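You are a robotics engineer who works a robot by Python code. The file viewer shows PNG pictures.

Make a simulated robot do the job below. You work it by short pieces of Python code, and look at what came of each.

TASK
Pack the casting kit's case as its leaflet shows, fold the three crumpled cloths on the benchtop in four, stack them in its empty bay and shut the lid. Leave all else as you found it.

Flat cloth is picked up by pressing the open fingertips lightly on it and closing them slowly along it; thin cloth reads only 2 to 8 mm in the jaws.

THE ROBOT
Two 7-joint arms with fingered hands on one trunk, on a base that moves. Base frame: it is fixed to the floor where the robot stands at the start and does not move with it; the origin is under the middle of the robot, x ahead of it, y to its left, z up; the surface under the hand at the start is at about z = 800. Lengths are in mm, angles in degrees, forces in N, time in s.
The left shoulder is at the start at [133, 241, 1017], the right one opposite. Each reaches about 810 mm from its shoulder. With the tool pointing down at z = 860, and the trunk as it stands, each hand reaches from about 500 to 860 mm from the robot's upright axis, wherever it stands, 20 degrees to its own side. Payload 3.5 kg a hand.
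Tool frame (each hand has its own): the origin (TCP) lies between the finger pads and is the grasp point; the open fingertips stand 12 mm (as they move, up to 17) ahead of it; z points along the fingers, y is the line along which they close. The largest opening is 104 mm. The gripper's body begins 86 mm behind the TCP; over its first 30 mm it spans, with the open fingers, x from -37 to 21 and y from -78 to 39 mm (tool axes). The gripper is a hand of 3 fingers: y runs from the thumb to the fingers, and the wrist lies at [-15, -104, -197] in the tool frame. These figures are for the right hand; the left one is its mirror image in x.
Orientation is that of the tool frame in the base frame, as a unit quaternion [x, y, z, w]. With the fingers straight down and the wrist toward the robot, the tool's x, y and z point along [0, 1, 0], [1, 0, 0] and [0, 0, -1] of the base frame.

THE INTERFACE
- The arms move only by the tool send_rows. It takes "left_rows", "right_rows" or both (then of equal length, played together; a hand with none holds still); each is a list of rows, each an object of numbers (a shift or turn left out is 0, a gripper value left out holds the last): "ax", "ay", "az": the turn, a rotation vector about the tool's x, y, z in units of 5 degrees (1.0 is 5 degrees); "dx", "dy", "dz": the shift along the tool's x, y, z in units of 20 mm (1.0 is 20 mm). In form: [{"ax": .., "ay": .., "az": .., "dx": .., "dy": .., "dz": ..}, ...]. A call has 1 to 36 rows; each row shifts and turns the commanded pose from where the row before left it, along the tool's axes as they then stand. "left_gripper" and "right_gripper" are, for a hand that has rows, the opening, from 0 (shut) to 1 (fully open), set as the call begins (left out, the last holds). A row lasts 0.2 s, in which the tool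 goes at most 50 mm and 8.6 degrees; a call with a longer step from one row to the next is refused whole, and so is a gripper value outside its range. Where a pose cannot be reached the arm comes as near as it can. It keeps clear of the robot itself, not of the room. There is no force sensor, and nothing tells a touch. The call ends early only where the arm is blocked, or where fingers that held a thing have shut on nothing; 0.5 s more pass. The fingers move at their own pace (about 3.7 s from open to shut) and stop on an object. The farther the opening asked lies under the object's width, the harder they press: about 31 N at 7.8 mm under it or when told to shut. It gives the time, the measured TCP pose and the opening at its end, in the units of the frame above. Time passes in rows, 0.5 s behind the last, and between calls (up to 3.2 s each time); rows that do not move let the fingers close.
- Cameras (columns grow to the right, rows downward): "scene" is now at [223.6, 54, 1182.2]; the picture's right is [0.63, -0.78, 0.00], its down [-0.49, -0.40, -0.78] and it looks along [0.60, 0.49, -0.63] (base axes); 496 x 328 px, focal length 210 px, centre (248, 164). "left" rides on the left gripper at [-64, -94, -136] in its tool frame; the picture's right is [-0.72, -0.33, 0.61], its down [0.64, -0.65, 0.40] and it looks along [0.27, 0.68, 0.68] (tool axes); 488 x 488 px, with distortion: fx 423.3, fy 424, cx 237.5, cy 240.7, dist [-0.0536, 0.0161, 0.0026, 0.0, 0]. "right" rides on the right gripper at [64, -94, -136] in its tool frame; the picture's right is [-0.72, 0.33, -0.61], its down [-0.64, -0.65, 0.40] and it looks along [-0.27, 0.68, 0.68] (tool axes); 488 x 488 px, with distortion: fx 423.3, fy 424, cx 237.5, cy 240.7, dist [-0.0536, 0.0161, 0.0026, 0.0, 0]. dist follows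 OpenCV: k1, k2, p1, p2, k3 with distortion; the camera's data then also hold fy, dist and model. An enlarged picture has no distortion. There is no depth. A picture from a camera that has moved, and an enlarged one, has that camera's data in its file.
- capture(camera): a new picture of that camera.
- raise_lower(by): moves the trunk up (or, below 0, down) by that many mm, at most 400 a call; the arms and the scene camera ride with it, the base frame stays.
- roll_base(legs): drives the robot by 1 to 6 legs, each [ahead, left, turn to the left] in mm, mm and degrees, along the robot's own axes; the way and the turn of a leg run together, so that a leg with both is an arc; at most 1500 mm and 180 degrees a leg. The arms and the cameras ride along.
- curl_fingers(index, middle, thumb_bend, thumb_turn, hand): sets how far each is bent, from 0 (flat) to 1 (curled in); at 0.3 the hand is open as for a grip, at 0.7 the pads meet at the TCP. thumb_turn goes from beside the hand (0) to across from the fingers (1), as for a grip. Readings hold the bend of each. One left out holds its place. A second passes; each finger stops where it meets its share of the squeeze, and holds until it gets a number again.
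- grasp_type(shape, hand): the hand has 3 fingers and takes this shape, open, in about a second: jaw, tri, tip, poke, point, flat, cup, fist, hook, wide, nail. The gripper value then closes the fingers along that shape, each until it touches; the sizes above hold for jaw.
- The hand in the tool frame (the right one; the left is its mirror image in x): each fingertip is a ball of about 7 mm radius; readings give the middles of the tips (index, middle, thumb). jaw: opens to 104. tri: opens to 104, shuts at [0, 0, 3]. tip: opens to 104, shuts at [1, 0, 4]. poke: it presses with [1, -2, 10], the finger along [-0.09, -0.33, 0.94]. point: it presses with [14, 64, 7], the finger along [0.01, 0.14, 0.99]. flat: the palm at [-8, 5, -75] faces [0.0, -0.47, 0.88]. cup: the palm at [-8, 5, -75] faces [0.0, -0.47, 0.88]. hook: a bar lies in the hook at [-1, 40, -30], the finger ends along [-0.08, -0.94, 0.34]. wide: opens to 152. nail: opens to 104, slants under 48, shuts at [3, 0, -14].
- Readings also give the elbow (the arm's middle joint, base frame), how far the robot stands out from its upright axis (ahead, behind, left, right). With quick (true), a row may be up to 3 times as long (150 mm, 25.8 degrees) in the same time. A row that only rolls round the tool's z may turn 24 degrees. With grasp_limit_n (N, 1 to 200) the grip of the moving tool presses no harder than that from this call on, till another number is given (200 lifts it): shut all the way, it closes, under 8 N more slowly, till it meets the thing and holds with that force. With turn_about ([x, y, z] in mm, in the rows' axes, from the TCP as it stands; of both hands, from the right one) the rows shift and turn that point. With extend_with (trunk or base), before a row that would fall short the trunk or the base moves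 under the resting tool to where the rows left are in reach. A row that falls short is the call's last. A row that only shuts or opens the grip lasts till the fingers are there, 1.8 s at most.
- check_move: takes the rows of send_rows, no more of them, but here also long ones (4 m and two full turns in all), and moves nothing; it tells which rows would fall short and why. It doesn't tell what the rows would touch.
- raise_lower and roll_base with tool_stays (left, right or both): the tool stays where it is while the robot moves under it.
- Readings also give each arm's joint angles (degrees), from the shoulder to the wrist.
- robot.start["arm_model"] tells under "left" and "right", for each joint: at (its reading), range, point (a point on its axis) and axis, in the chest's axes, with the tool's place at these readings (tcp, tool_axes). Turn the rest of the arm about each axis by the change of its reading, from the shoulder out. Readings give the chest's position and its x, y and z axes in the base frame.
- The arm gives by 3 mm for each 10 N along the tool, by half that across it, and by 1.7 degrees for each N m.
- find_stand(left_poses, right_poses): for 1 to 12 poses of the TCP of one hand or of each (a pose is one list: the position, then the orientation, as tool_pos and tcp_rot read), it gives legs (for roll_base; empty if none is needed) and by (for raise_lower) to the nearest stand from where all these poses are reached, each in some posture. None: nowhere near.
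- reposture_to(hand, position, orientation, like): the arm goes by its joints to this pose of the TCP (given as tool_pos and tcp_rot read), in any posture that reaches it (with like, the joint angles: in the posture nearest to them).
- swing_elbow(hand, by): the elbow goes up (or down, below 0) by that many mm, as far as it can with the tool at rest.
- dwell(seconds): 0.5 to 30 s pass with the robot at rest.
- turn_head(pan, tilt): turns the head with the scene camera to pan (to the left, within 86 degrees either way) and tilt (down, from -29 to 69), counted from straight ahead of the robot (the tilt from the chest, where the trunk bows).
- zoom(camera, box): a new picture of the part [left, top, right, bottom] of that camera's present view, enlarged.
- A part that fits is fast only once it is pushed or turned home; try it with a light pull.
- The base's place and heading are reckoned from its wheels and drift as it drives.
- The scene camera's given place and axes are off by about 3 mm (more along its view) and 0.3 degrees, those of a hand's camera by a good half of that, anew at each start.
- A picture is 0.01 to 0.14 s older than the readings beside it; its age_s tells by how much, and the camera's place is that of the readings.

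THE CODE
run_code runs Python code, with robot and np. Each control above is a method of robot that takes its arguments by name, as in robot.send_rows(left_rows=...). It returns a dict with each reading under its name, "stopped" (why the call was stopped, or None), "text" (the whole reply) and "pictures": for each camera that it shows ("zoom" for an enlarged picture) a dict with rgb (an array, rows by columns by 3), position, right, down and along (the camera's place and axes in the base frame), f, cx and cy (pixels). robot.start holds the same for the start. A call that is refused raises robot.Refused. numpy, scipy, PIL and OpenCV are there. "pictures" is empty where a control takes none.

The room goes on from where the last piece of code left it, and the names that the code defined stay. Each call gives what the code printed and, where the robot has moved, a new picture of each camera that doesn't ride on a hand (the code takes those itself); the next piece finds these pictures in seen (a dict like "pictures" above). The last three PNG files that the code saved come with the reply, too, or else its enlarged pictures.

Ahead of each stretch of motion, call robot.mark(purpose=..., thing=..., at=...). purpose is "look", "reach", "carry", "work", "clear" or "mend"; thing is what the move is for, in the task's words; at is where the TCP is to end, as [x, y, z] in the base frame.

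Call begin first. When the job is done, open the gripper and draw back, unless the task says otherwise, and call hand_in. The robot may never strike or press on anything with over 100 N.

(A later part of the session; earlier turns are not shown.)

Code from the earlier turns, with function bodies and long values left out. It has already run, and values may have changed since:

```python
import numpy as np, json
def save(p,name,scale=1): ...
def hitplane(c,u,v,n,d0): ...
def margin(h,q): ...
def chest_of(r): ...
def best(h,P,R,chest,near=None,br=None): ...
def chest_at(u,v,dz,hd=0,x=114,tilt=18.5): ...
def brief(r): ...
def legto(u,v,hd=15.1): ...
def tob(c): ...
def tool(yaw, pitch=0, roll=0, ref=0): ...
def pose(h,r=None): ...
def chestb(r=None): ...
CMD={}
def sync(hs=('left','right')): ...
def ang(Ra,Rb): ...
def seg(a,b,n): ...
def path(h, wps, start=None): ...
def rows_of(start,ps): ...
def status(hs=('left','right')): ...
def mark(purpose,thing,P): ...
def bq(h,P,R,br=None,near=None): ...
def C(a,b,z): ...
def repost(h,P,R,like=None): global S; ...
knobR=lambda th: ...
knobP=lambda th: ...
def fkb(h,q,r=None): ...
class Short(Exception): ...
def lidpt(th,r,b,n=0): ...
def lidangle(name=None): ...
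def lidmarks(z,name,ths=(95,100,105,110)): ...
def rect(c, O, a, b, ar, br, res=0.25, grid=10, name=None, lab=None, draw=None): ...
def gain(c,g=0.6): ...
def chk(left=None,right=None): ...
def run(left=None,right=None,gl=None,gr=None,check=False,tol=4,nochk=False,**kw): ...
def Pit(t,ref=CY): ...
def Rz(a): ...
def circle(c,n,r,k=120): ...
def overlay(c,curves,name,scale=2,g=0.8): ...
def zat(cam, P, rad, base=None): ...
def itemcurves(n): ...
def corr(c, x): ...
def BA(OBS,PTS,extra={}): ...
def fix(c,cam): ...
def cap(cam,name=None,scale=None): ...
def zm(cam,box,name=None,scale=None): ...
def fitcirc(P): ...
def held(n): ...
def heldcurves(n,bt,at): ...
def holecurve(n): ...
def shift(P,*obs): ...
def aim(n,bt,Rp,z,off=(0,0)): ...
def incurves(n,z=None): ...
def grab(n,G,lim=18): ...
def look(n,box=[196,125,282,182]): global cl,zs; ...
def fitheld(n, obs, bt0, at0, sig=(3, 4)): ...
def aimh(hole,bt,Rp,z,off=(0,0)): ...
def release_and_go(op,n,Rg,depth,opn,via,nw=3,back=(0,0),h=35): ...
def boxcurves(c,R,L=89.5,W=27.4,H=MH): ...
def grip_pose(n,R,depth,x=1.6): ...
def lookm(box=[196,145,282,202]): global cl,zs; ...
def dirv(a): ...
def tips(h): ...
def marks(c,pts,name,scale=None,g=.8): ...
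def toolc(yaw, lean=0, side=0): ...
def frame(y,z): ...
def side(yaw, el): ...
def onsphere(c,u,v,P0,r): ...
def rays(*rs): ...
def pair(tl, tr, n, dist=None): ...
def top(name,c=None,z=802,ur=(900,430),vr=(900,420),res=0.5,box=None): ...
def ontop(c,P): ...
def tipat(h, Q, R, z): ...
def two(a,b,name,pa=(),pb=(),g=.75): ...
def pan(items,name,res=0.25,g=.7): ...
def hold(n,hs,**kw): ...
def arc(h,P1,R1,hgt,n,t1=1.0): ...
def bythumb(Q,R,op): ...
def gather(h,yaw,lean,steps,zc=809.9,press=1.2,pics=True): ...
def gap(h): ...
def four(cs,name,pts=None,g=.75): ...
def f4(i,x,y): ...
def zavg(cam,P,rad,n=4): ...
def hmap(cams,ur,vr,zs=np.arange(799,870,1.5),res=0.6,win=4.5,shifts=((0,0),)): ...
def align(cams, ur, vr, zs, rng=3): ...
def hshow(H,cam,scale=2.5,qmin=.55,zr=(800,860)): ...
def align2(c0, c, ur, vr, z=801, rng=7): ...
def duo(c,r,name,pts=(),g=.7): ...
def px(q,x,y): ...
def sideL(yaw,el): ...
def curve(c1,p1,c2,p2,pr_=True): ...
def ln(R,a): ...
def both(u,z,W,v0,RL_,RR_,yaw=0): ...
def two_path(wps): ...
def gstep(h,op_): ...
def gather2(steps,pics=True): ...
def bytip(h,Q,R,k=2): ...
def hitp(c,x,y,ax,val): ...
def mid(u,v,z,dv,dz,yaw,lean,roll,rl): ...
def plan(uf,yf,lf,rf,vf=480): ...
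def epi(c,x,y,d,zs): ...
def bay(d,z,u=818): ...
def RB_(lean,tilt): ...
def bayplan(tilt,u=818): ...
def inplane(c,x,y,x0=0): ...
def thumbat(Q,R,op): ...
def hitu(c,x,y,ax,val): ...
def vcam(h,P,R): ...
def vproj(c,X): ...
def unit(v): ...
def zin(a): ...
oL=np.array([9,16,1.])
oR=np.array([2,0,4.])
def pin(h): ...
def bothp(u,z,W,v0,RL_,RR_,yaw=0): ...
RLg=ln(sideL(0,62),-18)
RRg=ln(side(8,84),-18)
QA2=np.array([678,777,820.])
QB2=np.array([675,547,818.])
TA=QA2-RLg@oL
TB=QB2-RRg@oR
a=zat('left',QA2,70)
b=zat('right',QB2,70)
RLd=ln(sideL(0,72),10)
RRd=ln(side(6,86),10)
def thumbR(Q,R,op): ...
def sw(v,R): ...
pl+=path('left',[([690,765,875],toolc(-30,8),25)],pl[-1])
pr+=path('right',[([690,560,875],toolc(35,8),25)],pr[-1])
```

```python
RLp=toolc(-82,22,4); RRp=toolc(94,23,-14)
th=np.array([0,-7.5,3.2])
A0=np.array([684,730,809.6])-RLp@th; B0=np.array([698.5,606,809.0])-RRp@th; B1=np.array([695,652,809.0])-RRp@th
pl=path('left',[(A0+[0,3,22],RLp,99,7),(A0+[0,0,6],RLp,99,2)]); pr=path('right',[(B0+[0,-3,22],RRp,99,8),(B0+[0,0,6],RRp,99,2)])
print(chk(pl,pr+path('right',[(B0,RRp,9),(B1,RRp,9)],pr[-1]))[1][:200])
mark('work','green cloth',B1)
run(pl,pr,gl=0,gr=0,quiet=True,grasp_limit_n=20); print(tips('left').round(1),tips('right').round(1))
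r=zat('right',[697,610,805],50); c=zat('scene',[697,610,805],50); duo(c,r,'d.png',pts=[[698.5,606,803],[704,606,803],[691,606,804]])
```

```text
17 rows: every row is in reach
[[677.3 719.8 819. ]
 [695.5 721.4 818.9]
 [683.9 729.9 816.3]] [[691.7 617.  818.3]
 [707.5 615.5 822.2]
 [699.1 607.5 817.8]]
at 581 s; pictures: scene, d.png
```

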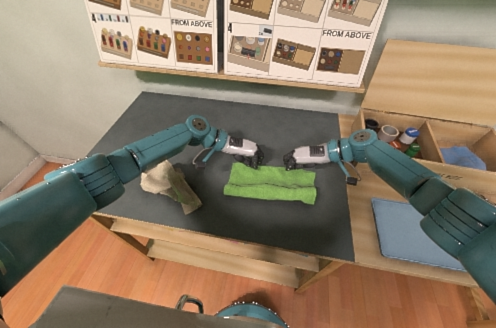

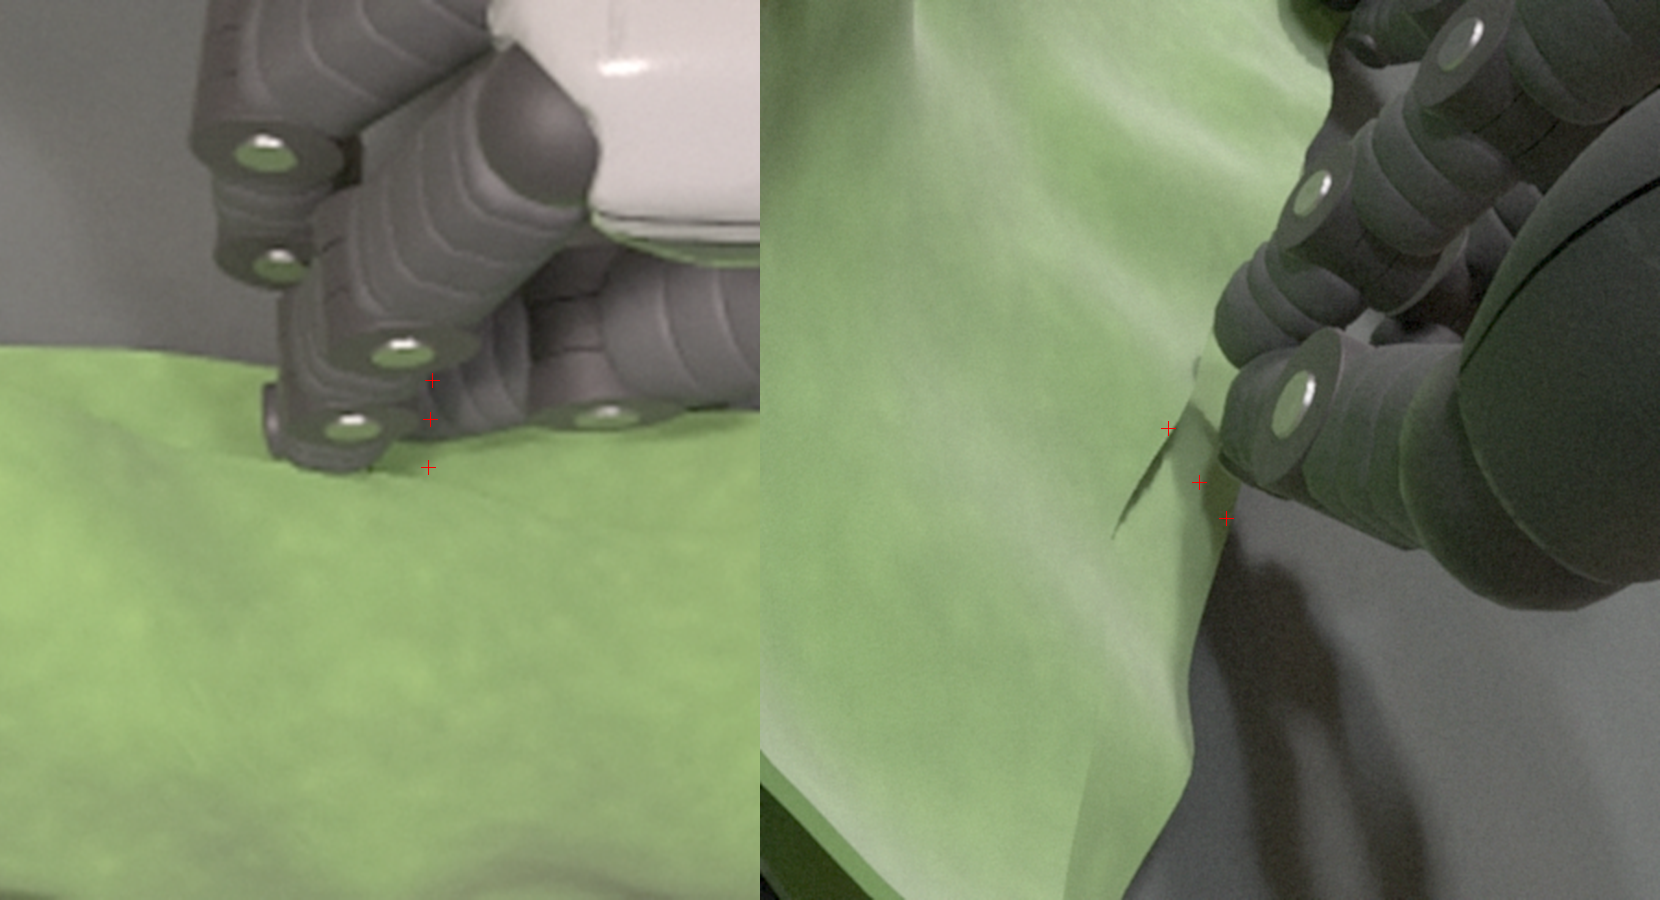

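```python
RRp=toolc(94,30,-11)
A0=bytip('left',(684,730,809.8),RLp); B0=bytip('right',(698.5,606,809.0),RRp); B1=bytip('right',(695,652,809.0),RRp)
pl=path('left',[(A0,RLp,99,2)]); pr=path('right',[(B0+[0,0,3],RRp,99,1),(B0,RRp,99,1),(B0,RRp,99,1),(B1,RRp,4.6)])
print(chk(pl,pr)[1][:200])
try: run(pl,pr,quiet=True,tol=7)
except Short as e: print(e)
print(tips('left').round(1),tips('right').round(1))
r=zat('right',[670,680,815],90); l=zat('left',[670,680,815],90); two(l,r,'lr.png')
c1=top('t.png',box=[195,120,335,225],ur=(760,500),vr=(860,480),res=0.3)
```

```text
14 rows: every row is in reach
[[677.7 722.3 812.1]
 [695.  720.3 813.7]
 [685.5 726.4 812.4]] [[686.3 661.5 811.4]
 [704.9 658.3 813.5]
 [694.9 656.2 811.3]]
at 590 s; pictures: scene, lr.png, t.png
```

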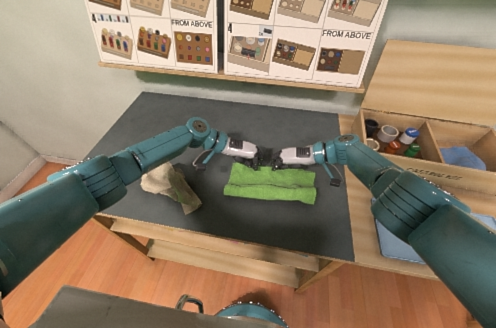

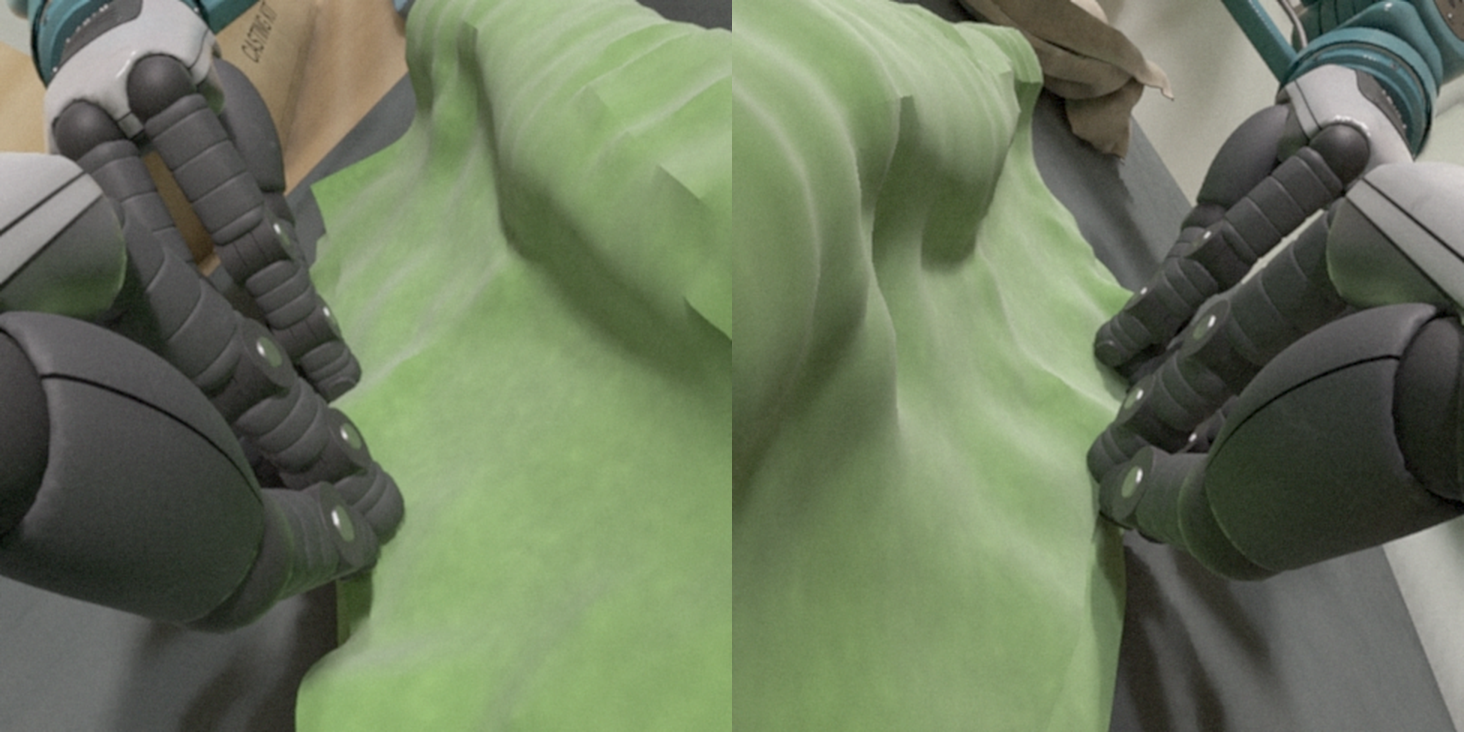

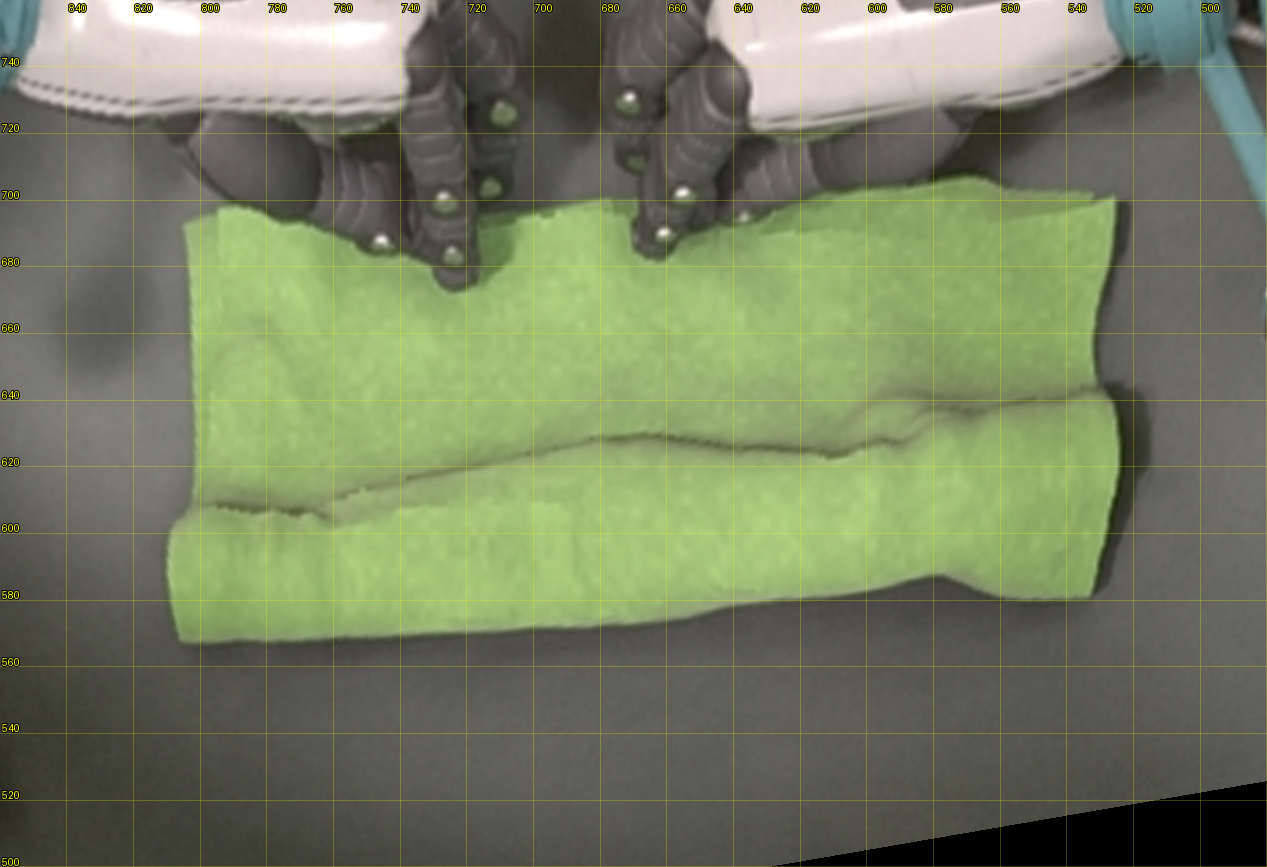

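```python
RRp=toolc(45,6,-3)
B0=thumbR((698.5,606,808.8),RRp,26); B1=thumbR((695,652,808.8),RRp,26)
mark('mend','green cloth',B1)
pr=path('right',[(CMD['right'][0]+[2,-6,12],toolc(90,24,-10),20),(B0+[0,0,9],RRp,20),(B0,RRp,4.5),(B0,RRp,9,1),(B0+(B1-B0)*.45,RRp,4.2)])
print(len(pr),chk(None,pr)[1][:200])
try: run(None,pr,gr=26,quiet=True,tol=7)
except Short as e: print(e)
print(tips('left').round(1),tips('right').round(1))
r=zat('right',[680,660,815],90); l=zat('left',[670,680,815],90); two(l,r,'lr.png')
c1=top('t.png',box=[195,120,335,225],ur=(760,500),vr=(860,480),res=0.3)
```

```text
16 16 rows: every row is in reach
[[677.5 722.1 812.1]
 [694.7 720.2 813.7]
 [685.3 726.3 812.4]] [[722.7 660.  812.7]
 [735.2 648.  814.1]
 [699.2 626.1 810. ]]
at 598 s; pictures: scene, lr.png, t.png
```

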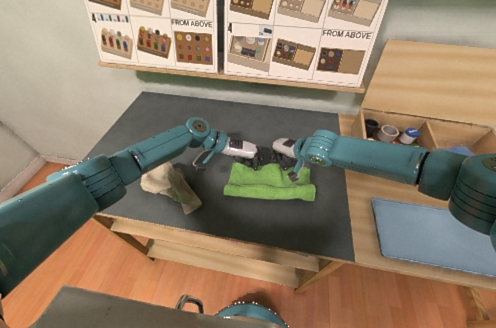

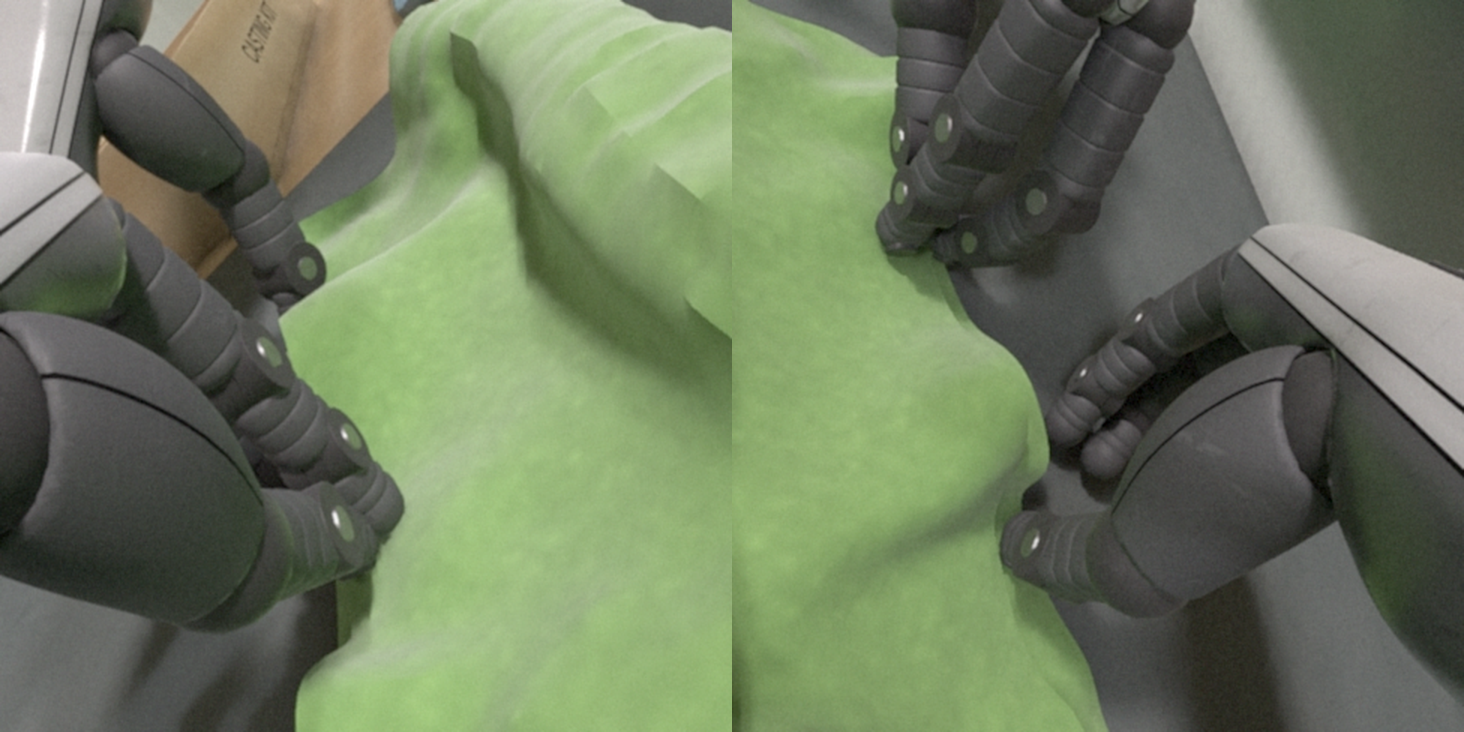

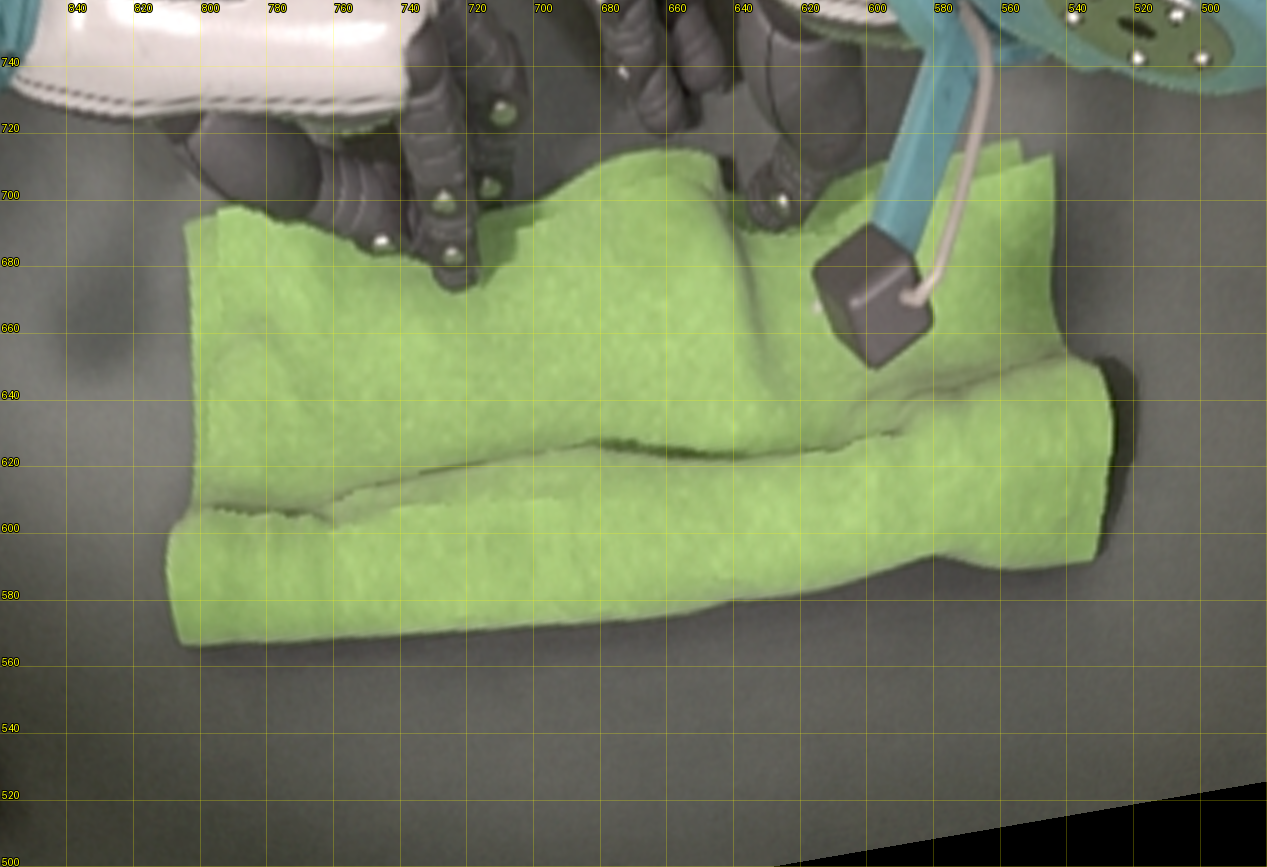

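```python
B1=thumbR((692,649,808.8),RRp,26)
try: run(None,path('right',[(B1,RRp,4.5)]),quiet=True,tol=7)
except Short as e: print(e)
print(tips('left').round(1),tips('right').round(1))
r=zat('right',[680,670,820],80); l=zat('left',[670,680,820],80); duo(l,r,'lr.png')
c1=top('t.png',box=[195,120,335,225],ur=(760,500),vr=(860,480),res=0.3)
```

```text
[[677.5 722.2 812.1]
 [694.8 720.3 813.7]
 [685.3 726.4 812.4]] [[718.9 680.1 812. ]
 [731.3 668.  813.5]
 [694.5 646.6 809.4]]
at 606 s; pictures: scene, lr.png, t.png
```

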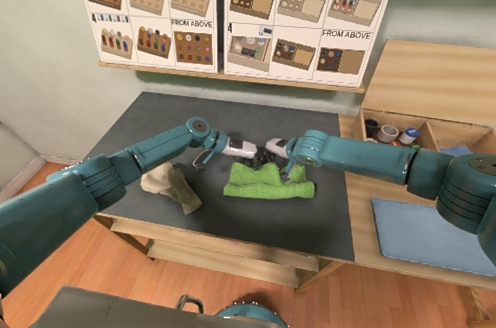

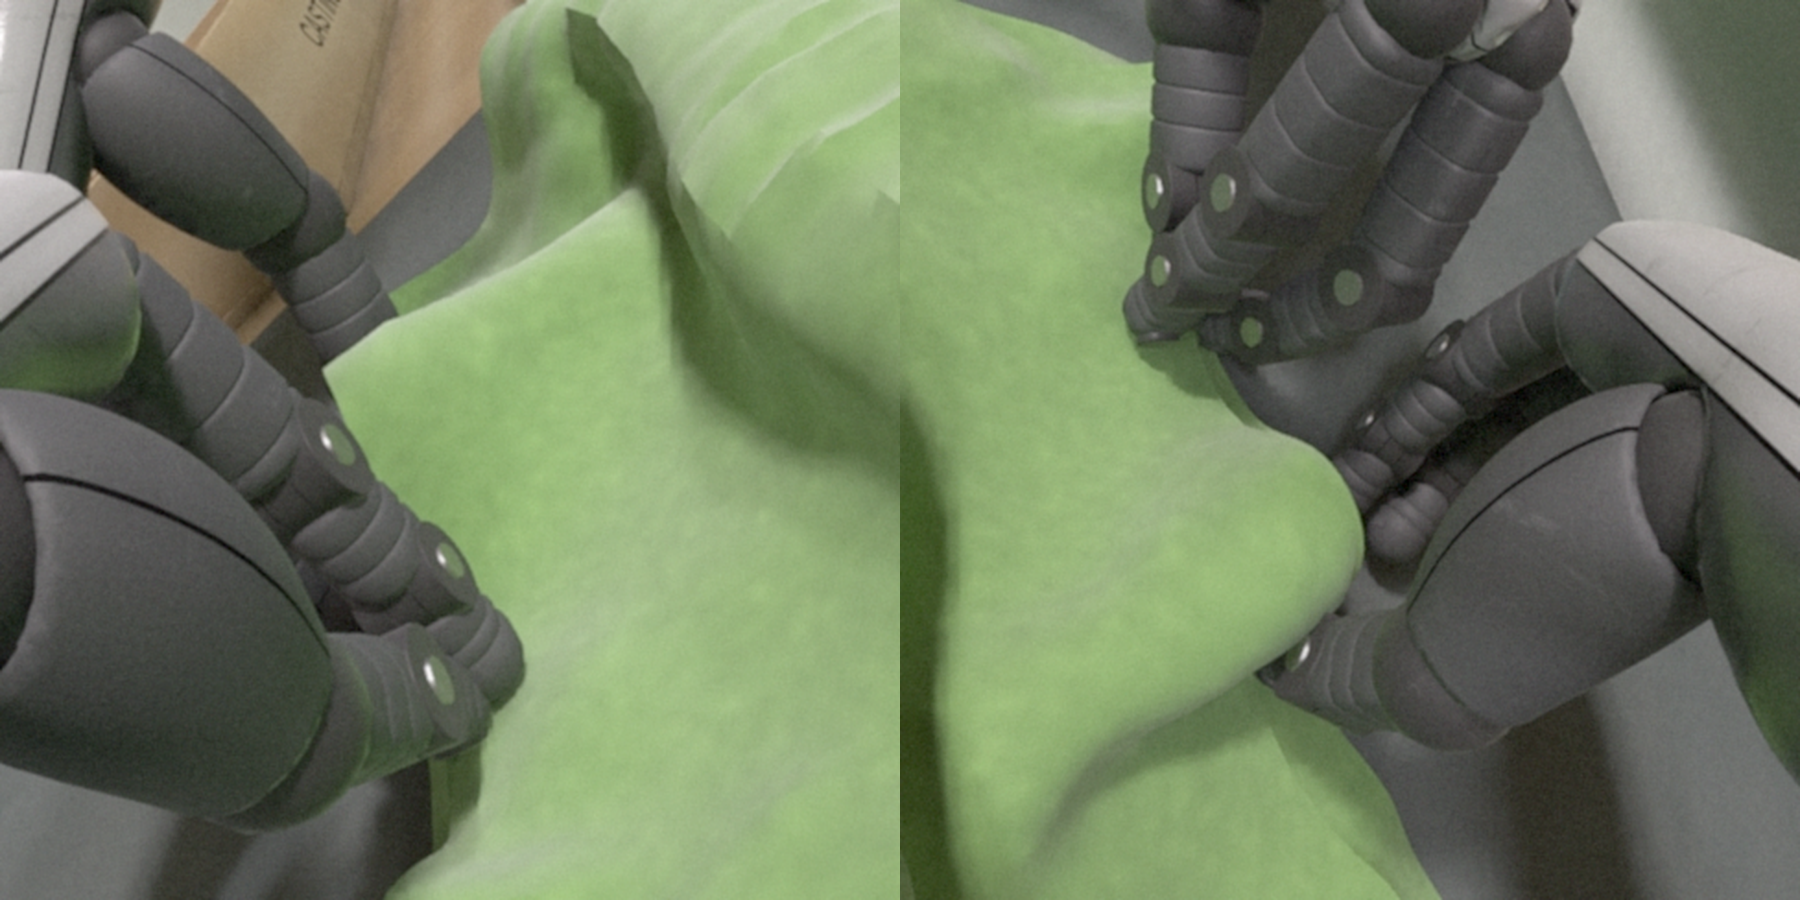

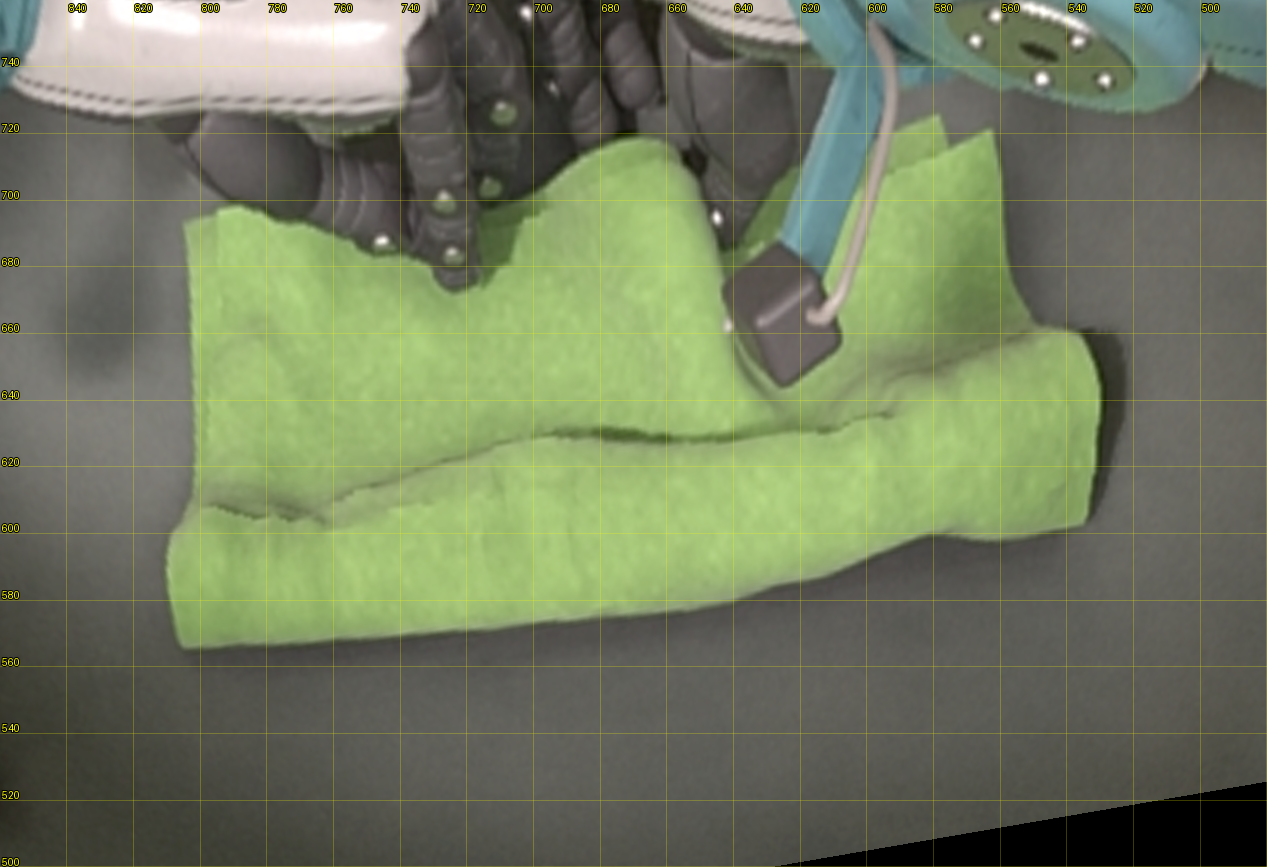

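```python
RM=toolc(-2,8); RO=toolc(98,2,-7); PM=np.array([582,669,852.]); PO=np.array([676,673,866.]); mark('reach','green cloth',(676,673,817))
pl=path('left',[(CMD['left'][0]+[0,4,28],None,14),((612,722,868),toolc(-52,12),25,4),(PM,RM,20,6)])
pr=path('right',[(CMD['right'][0]+[0,-3,12],None,12),(CMD['right'][0]+[-4,-5,50],toolc(58,6,-4),20,3),(PO,RO,12,7)])
ok,t=chk(pl,pr); print(t[:200],len(pl),len(pr))
run(pl[:3],pr[:3],quiet=True); run(pl[3:],pr[3:],gl=32,gr=52,quiet=True)
l=zat('left',[585,668,815],65); r=zat('right',[672,670,820],70); duo(l,r,'lr.png',pts=[(571,669,812),(690,668,837),(677,650,805),(677,700,805)])
c1=top('t.png',box=[195,120,335,225],ur=(760,500),vr=(860,480),res=0.3)
```

```text
14 rows: every row is in reach 14 12
at 612 s; pictures: scene, lr.png, t.png
```

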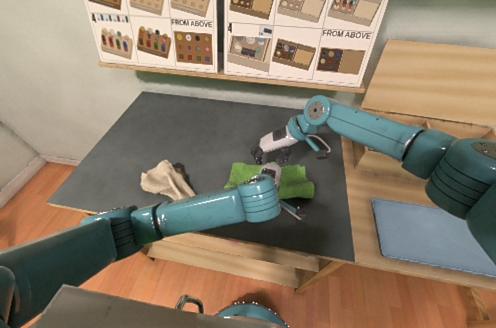

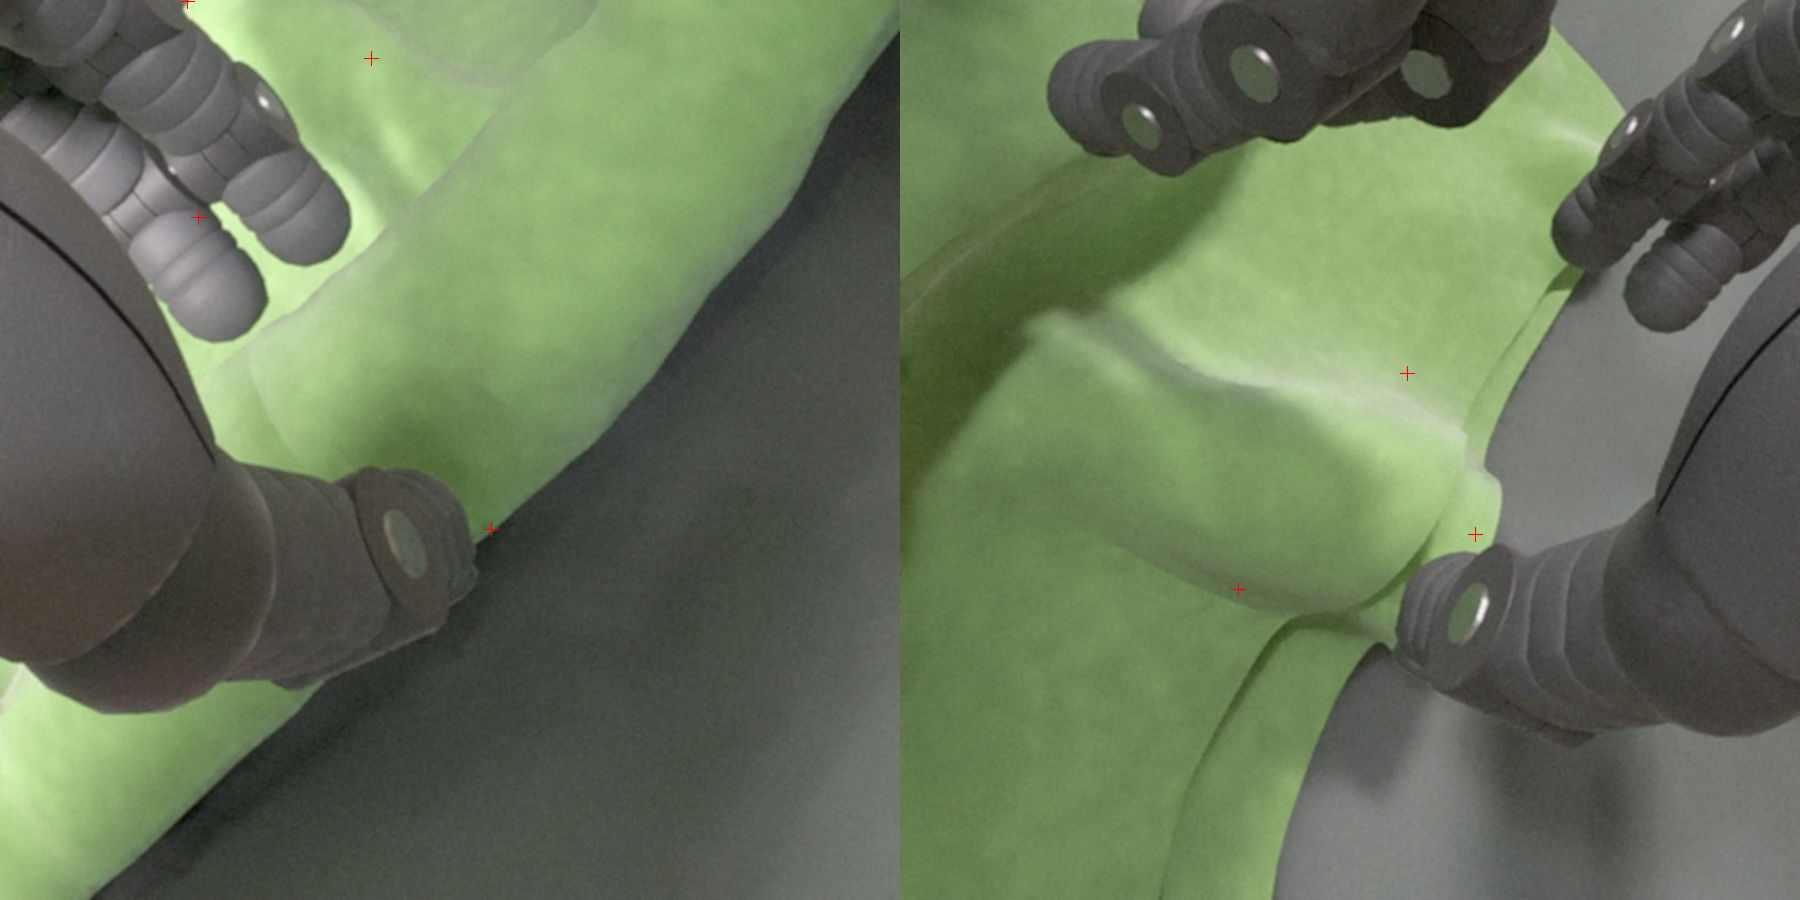

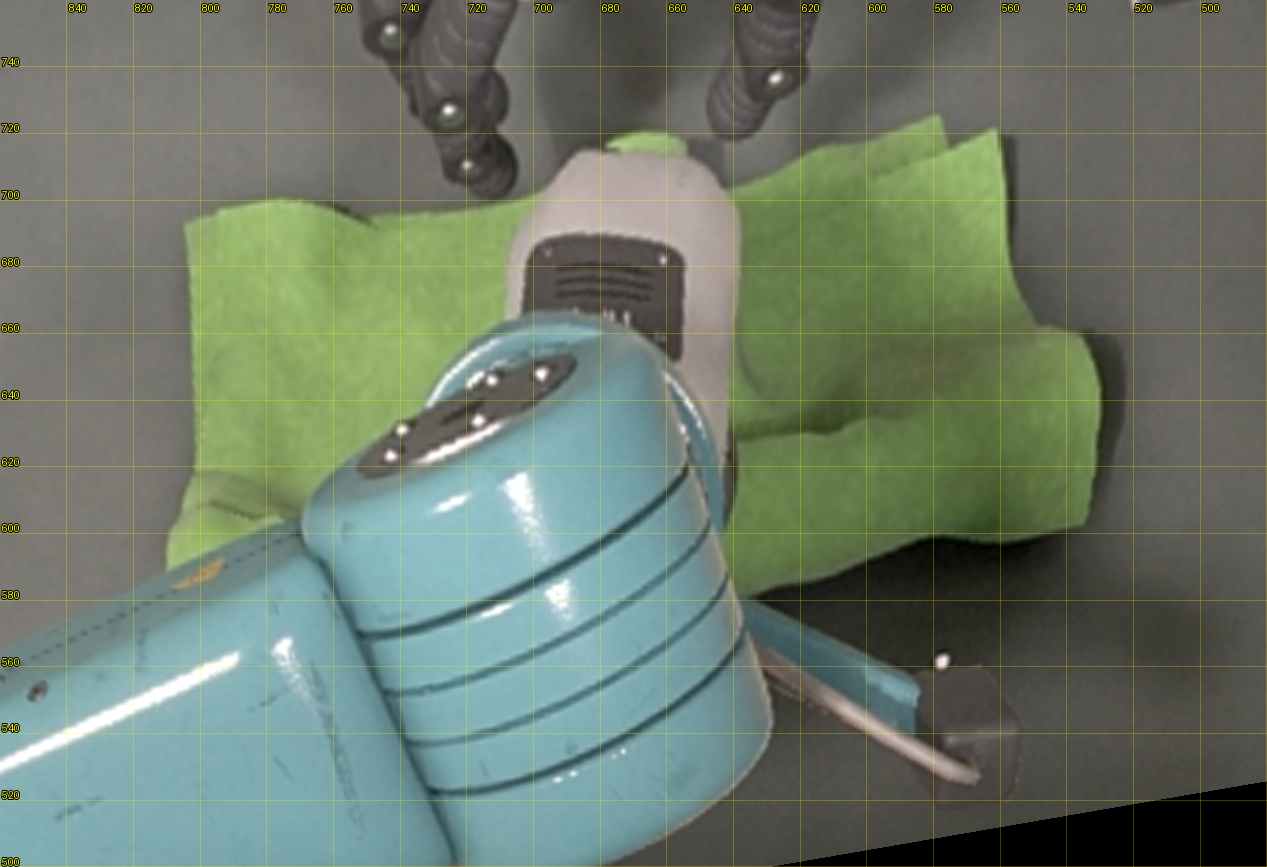

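```python
RM=toolc(-2,6); PM=np.array([583,669,814.8]); PO=np.array([672,671,817.2])
pl=path('left',[(PM+[0,0,9],RM,99,3),(PM,RM,99,2)]); pr=path('right',[(PO+[0,0,12],RO,99,3),(PO,RO,99,2)])
run(pl,pr,tol=7,quiet=True); print(tips('left').round(1),tips('right').round(1))
two(zat('left',PM,55),zat('right',PO,65),'a.png')
hold(3,['left','right'],gl=0,gr=0,grasp_limit_n=20,quiet=True); print(gap('left'),gap('right'))
two(zat('left',PM,55),zat('right',PO,65),'b.png')
```

```text
[[606.2 661.  813. ]
 [606.1 678.4 813.7]
 [559.5 668.8 809.8]] [[663.4 703.1 812. ]
 [680.4 706.  814.6]
 [679.7 638.6 814.1]]
left 0.0 [[-4.8, 2.4, 4.1], [11.8, 0.6, 4.6], [0.5, -9.4, 4.0]] [811.2 810.6 810. ]
right 0.0 [[6.2, 0.6, 4.3], [-9.6, -1.0, 4.2], [0.6, -12.7, 3.5]] [812.8 815.1 814.4]
[12.9 15.1] [14.5 15.5]
at 618 s; pictures: scene, a.png, b.png
```

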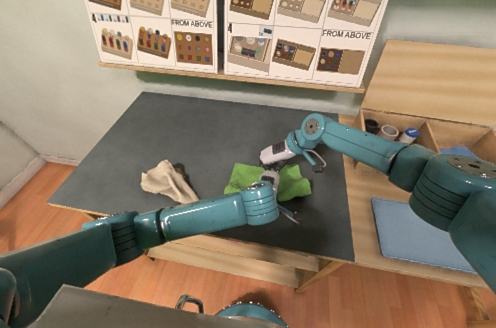

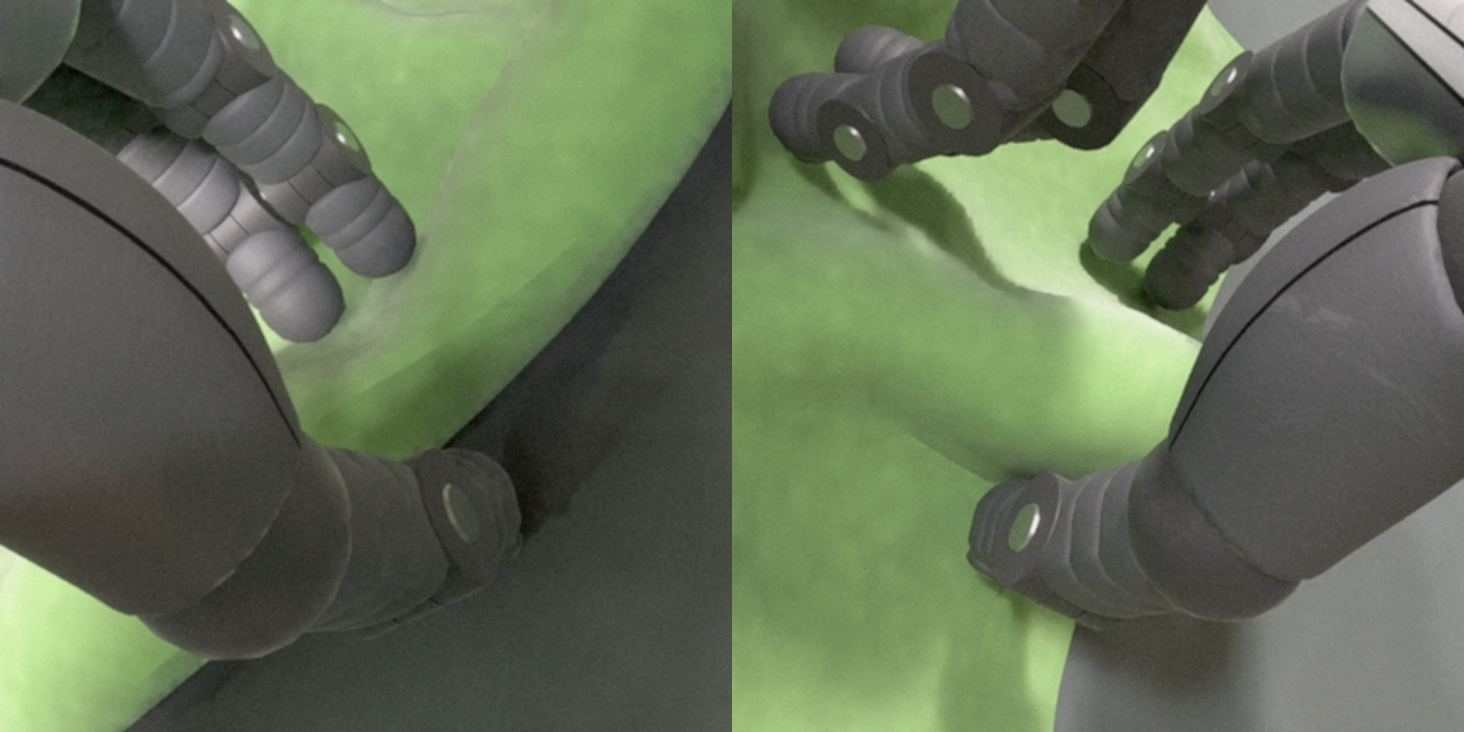

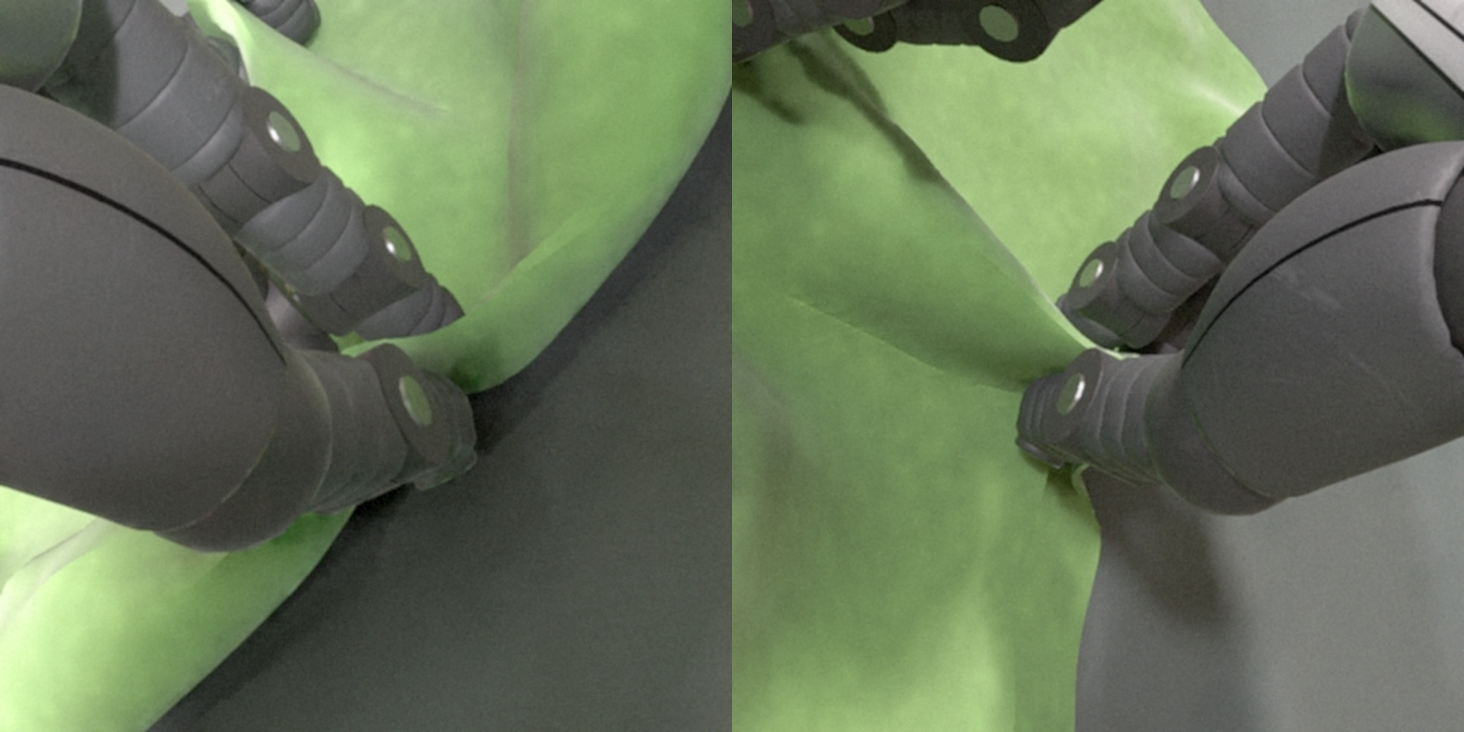

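```python
mark('work','green cloth',(680,675,965))
pl=path('left',[(PM+[-1,0,16],RM,99,2),((579,669,895),toolc(-8,14),99,4),((577,669,975),toolc(-10,28),99,4)]); pr=path('right',[(PO+[0,0,8],RO,99,2),((676,673,878),toolc(95,2,-7),99,4),((679,672,958),toolc(93,2,-7),99,4)])
ok,t=chk(pl,pr); print(t[:200])
run(pl,pr,quiet=True); print(gap('left'),gap('right')); status()
two(cap('left'),cap('right'),'a.png'); save(gain(zat('scene',np.array([630,670,900]),150),.75),'b.png',3)
```

```text
10 rows: every row is in reach
["left joints allow a turn about the tool's z of: [300.0, -50.0]", "right joints allow a turn about the tool's z of: [20.0, -40.0]"]
Traceback (most recent call last):
  File "code259", line 4, in <module>
    run(pl,pr,quiet=True); print(gap('left'),gap('right')); status()
    ~~~^^^^^^^^^^^^^^^^^^
  File "code29", line 19, in run
    print([l for l in S['text'].split('\n') if ':' not in l[:32] or 'short' in l]); raise Short(h+' off its aim')
                                                                                    ^^^^^^^^^^^^^^^^^^^^^^^^^^^^^
Short: right off its aim
at 620 s; pictures: scene
```

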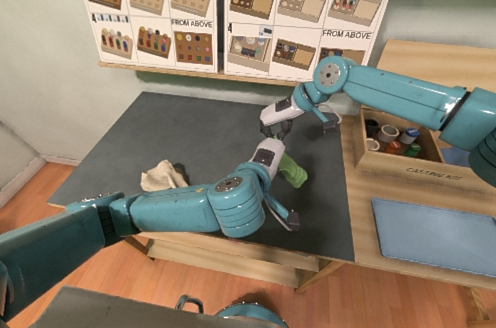

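```python
status(); print(gap('left'),gap('right'))
two(cap('left'),cap('right'),'a.png'); save(gain(zat('scene',np.array([630,670,900]),150),.75),'b.png',3)
```

```text
left at [576.4 667.8 974.9] err [-0.6 -1.2 -0.1] 0.4 open 0.0 q [45, 19, -70, 128, -15, -93, 62]
right at [678.1 676.5 958.1] err [-0.9  4.5  0.1] 2.3 open 0.0 q [90, 16, -92, 69, 108, -52, -51]
[12.9 15.1] [14.5 15.5]
at 622 s; pictures: a.png, b.png
```

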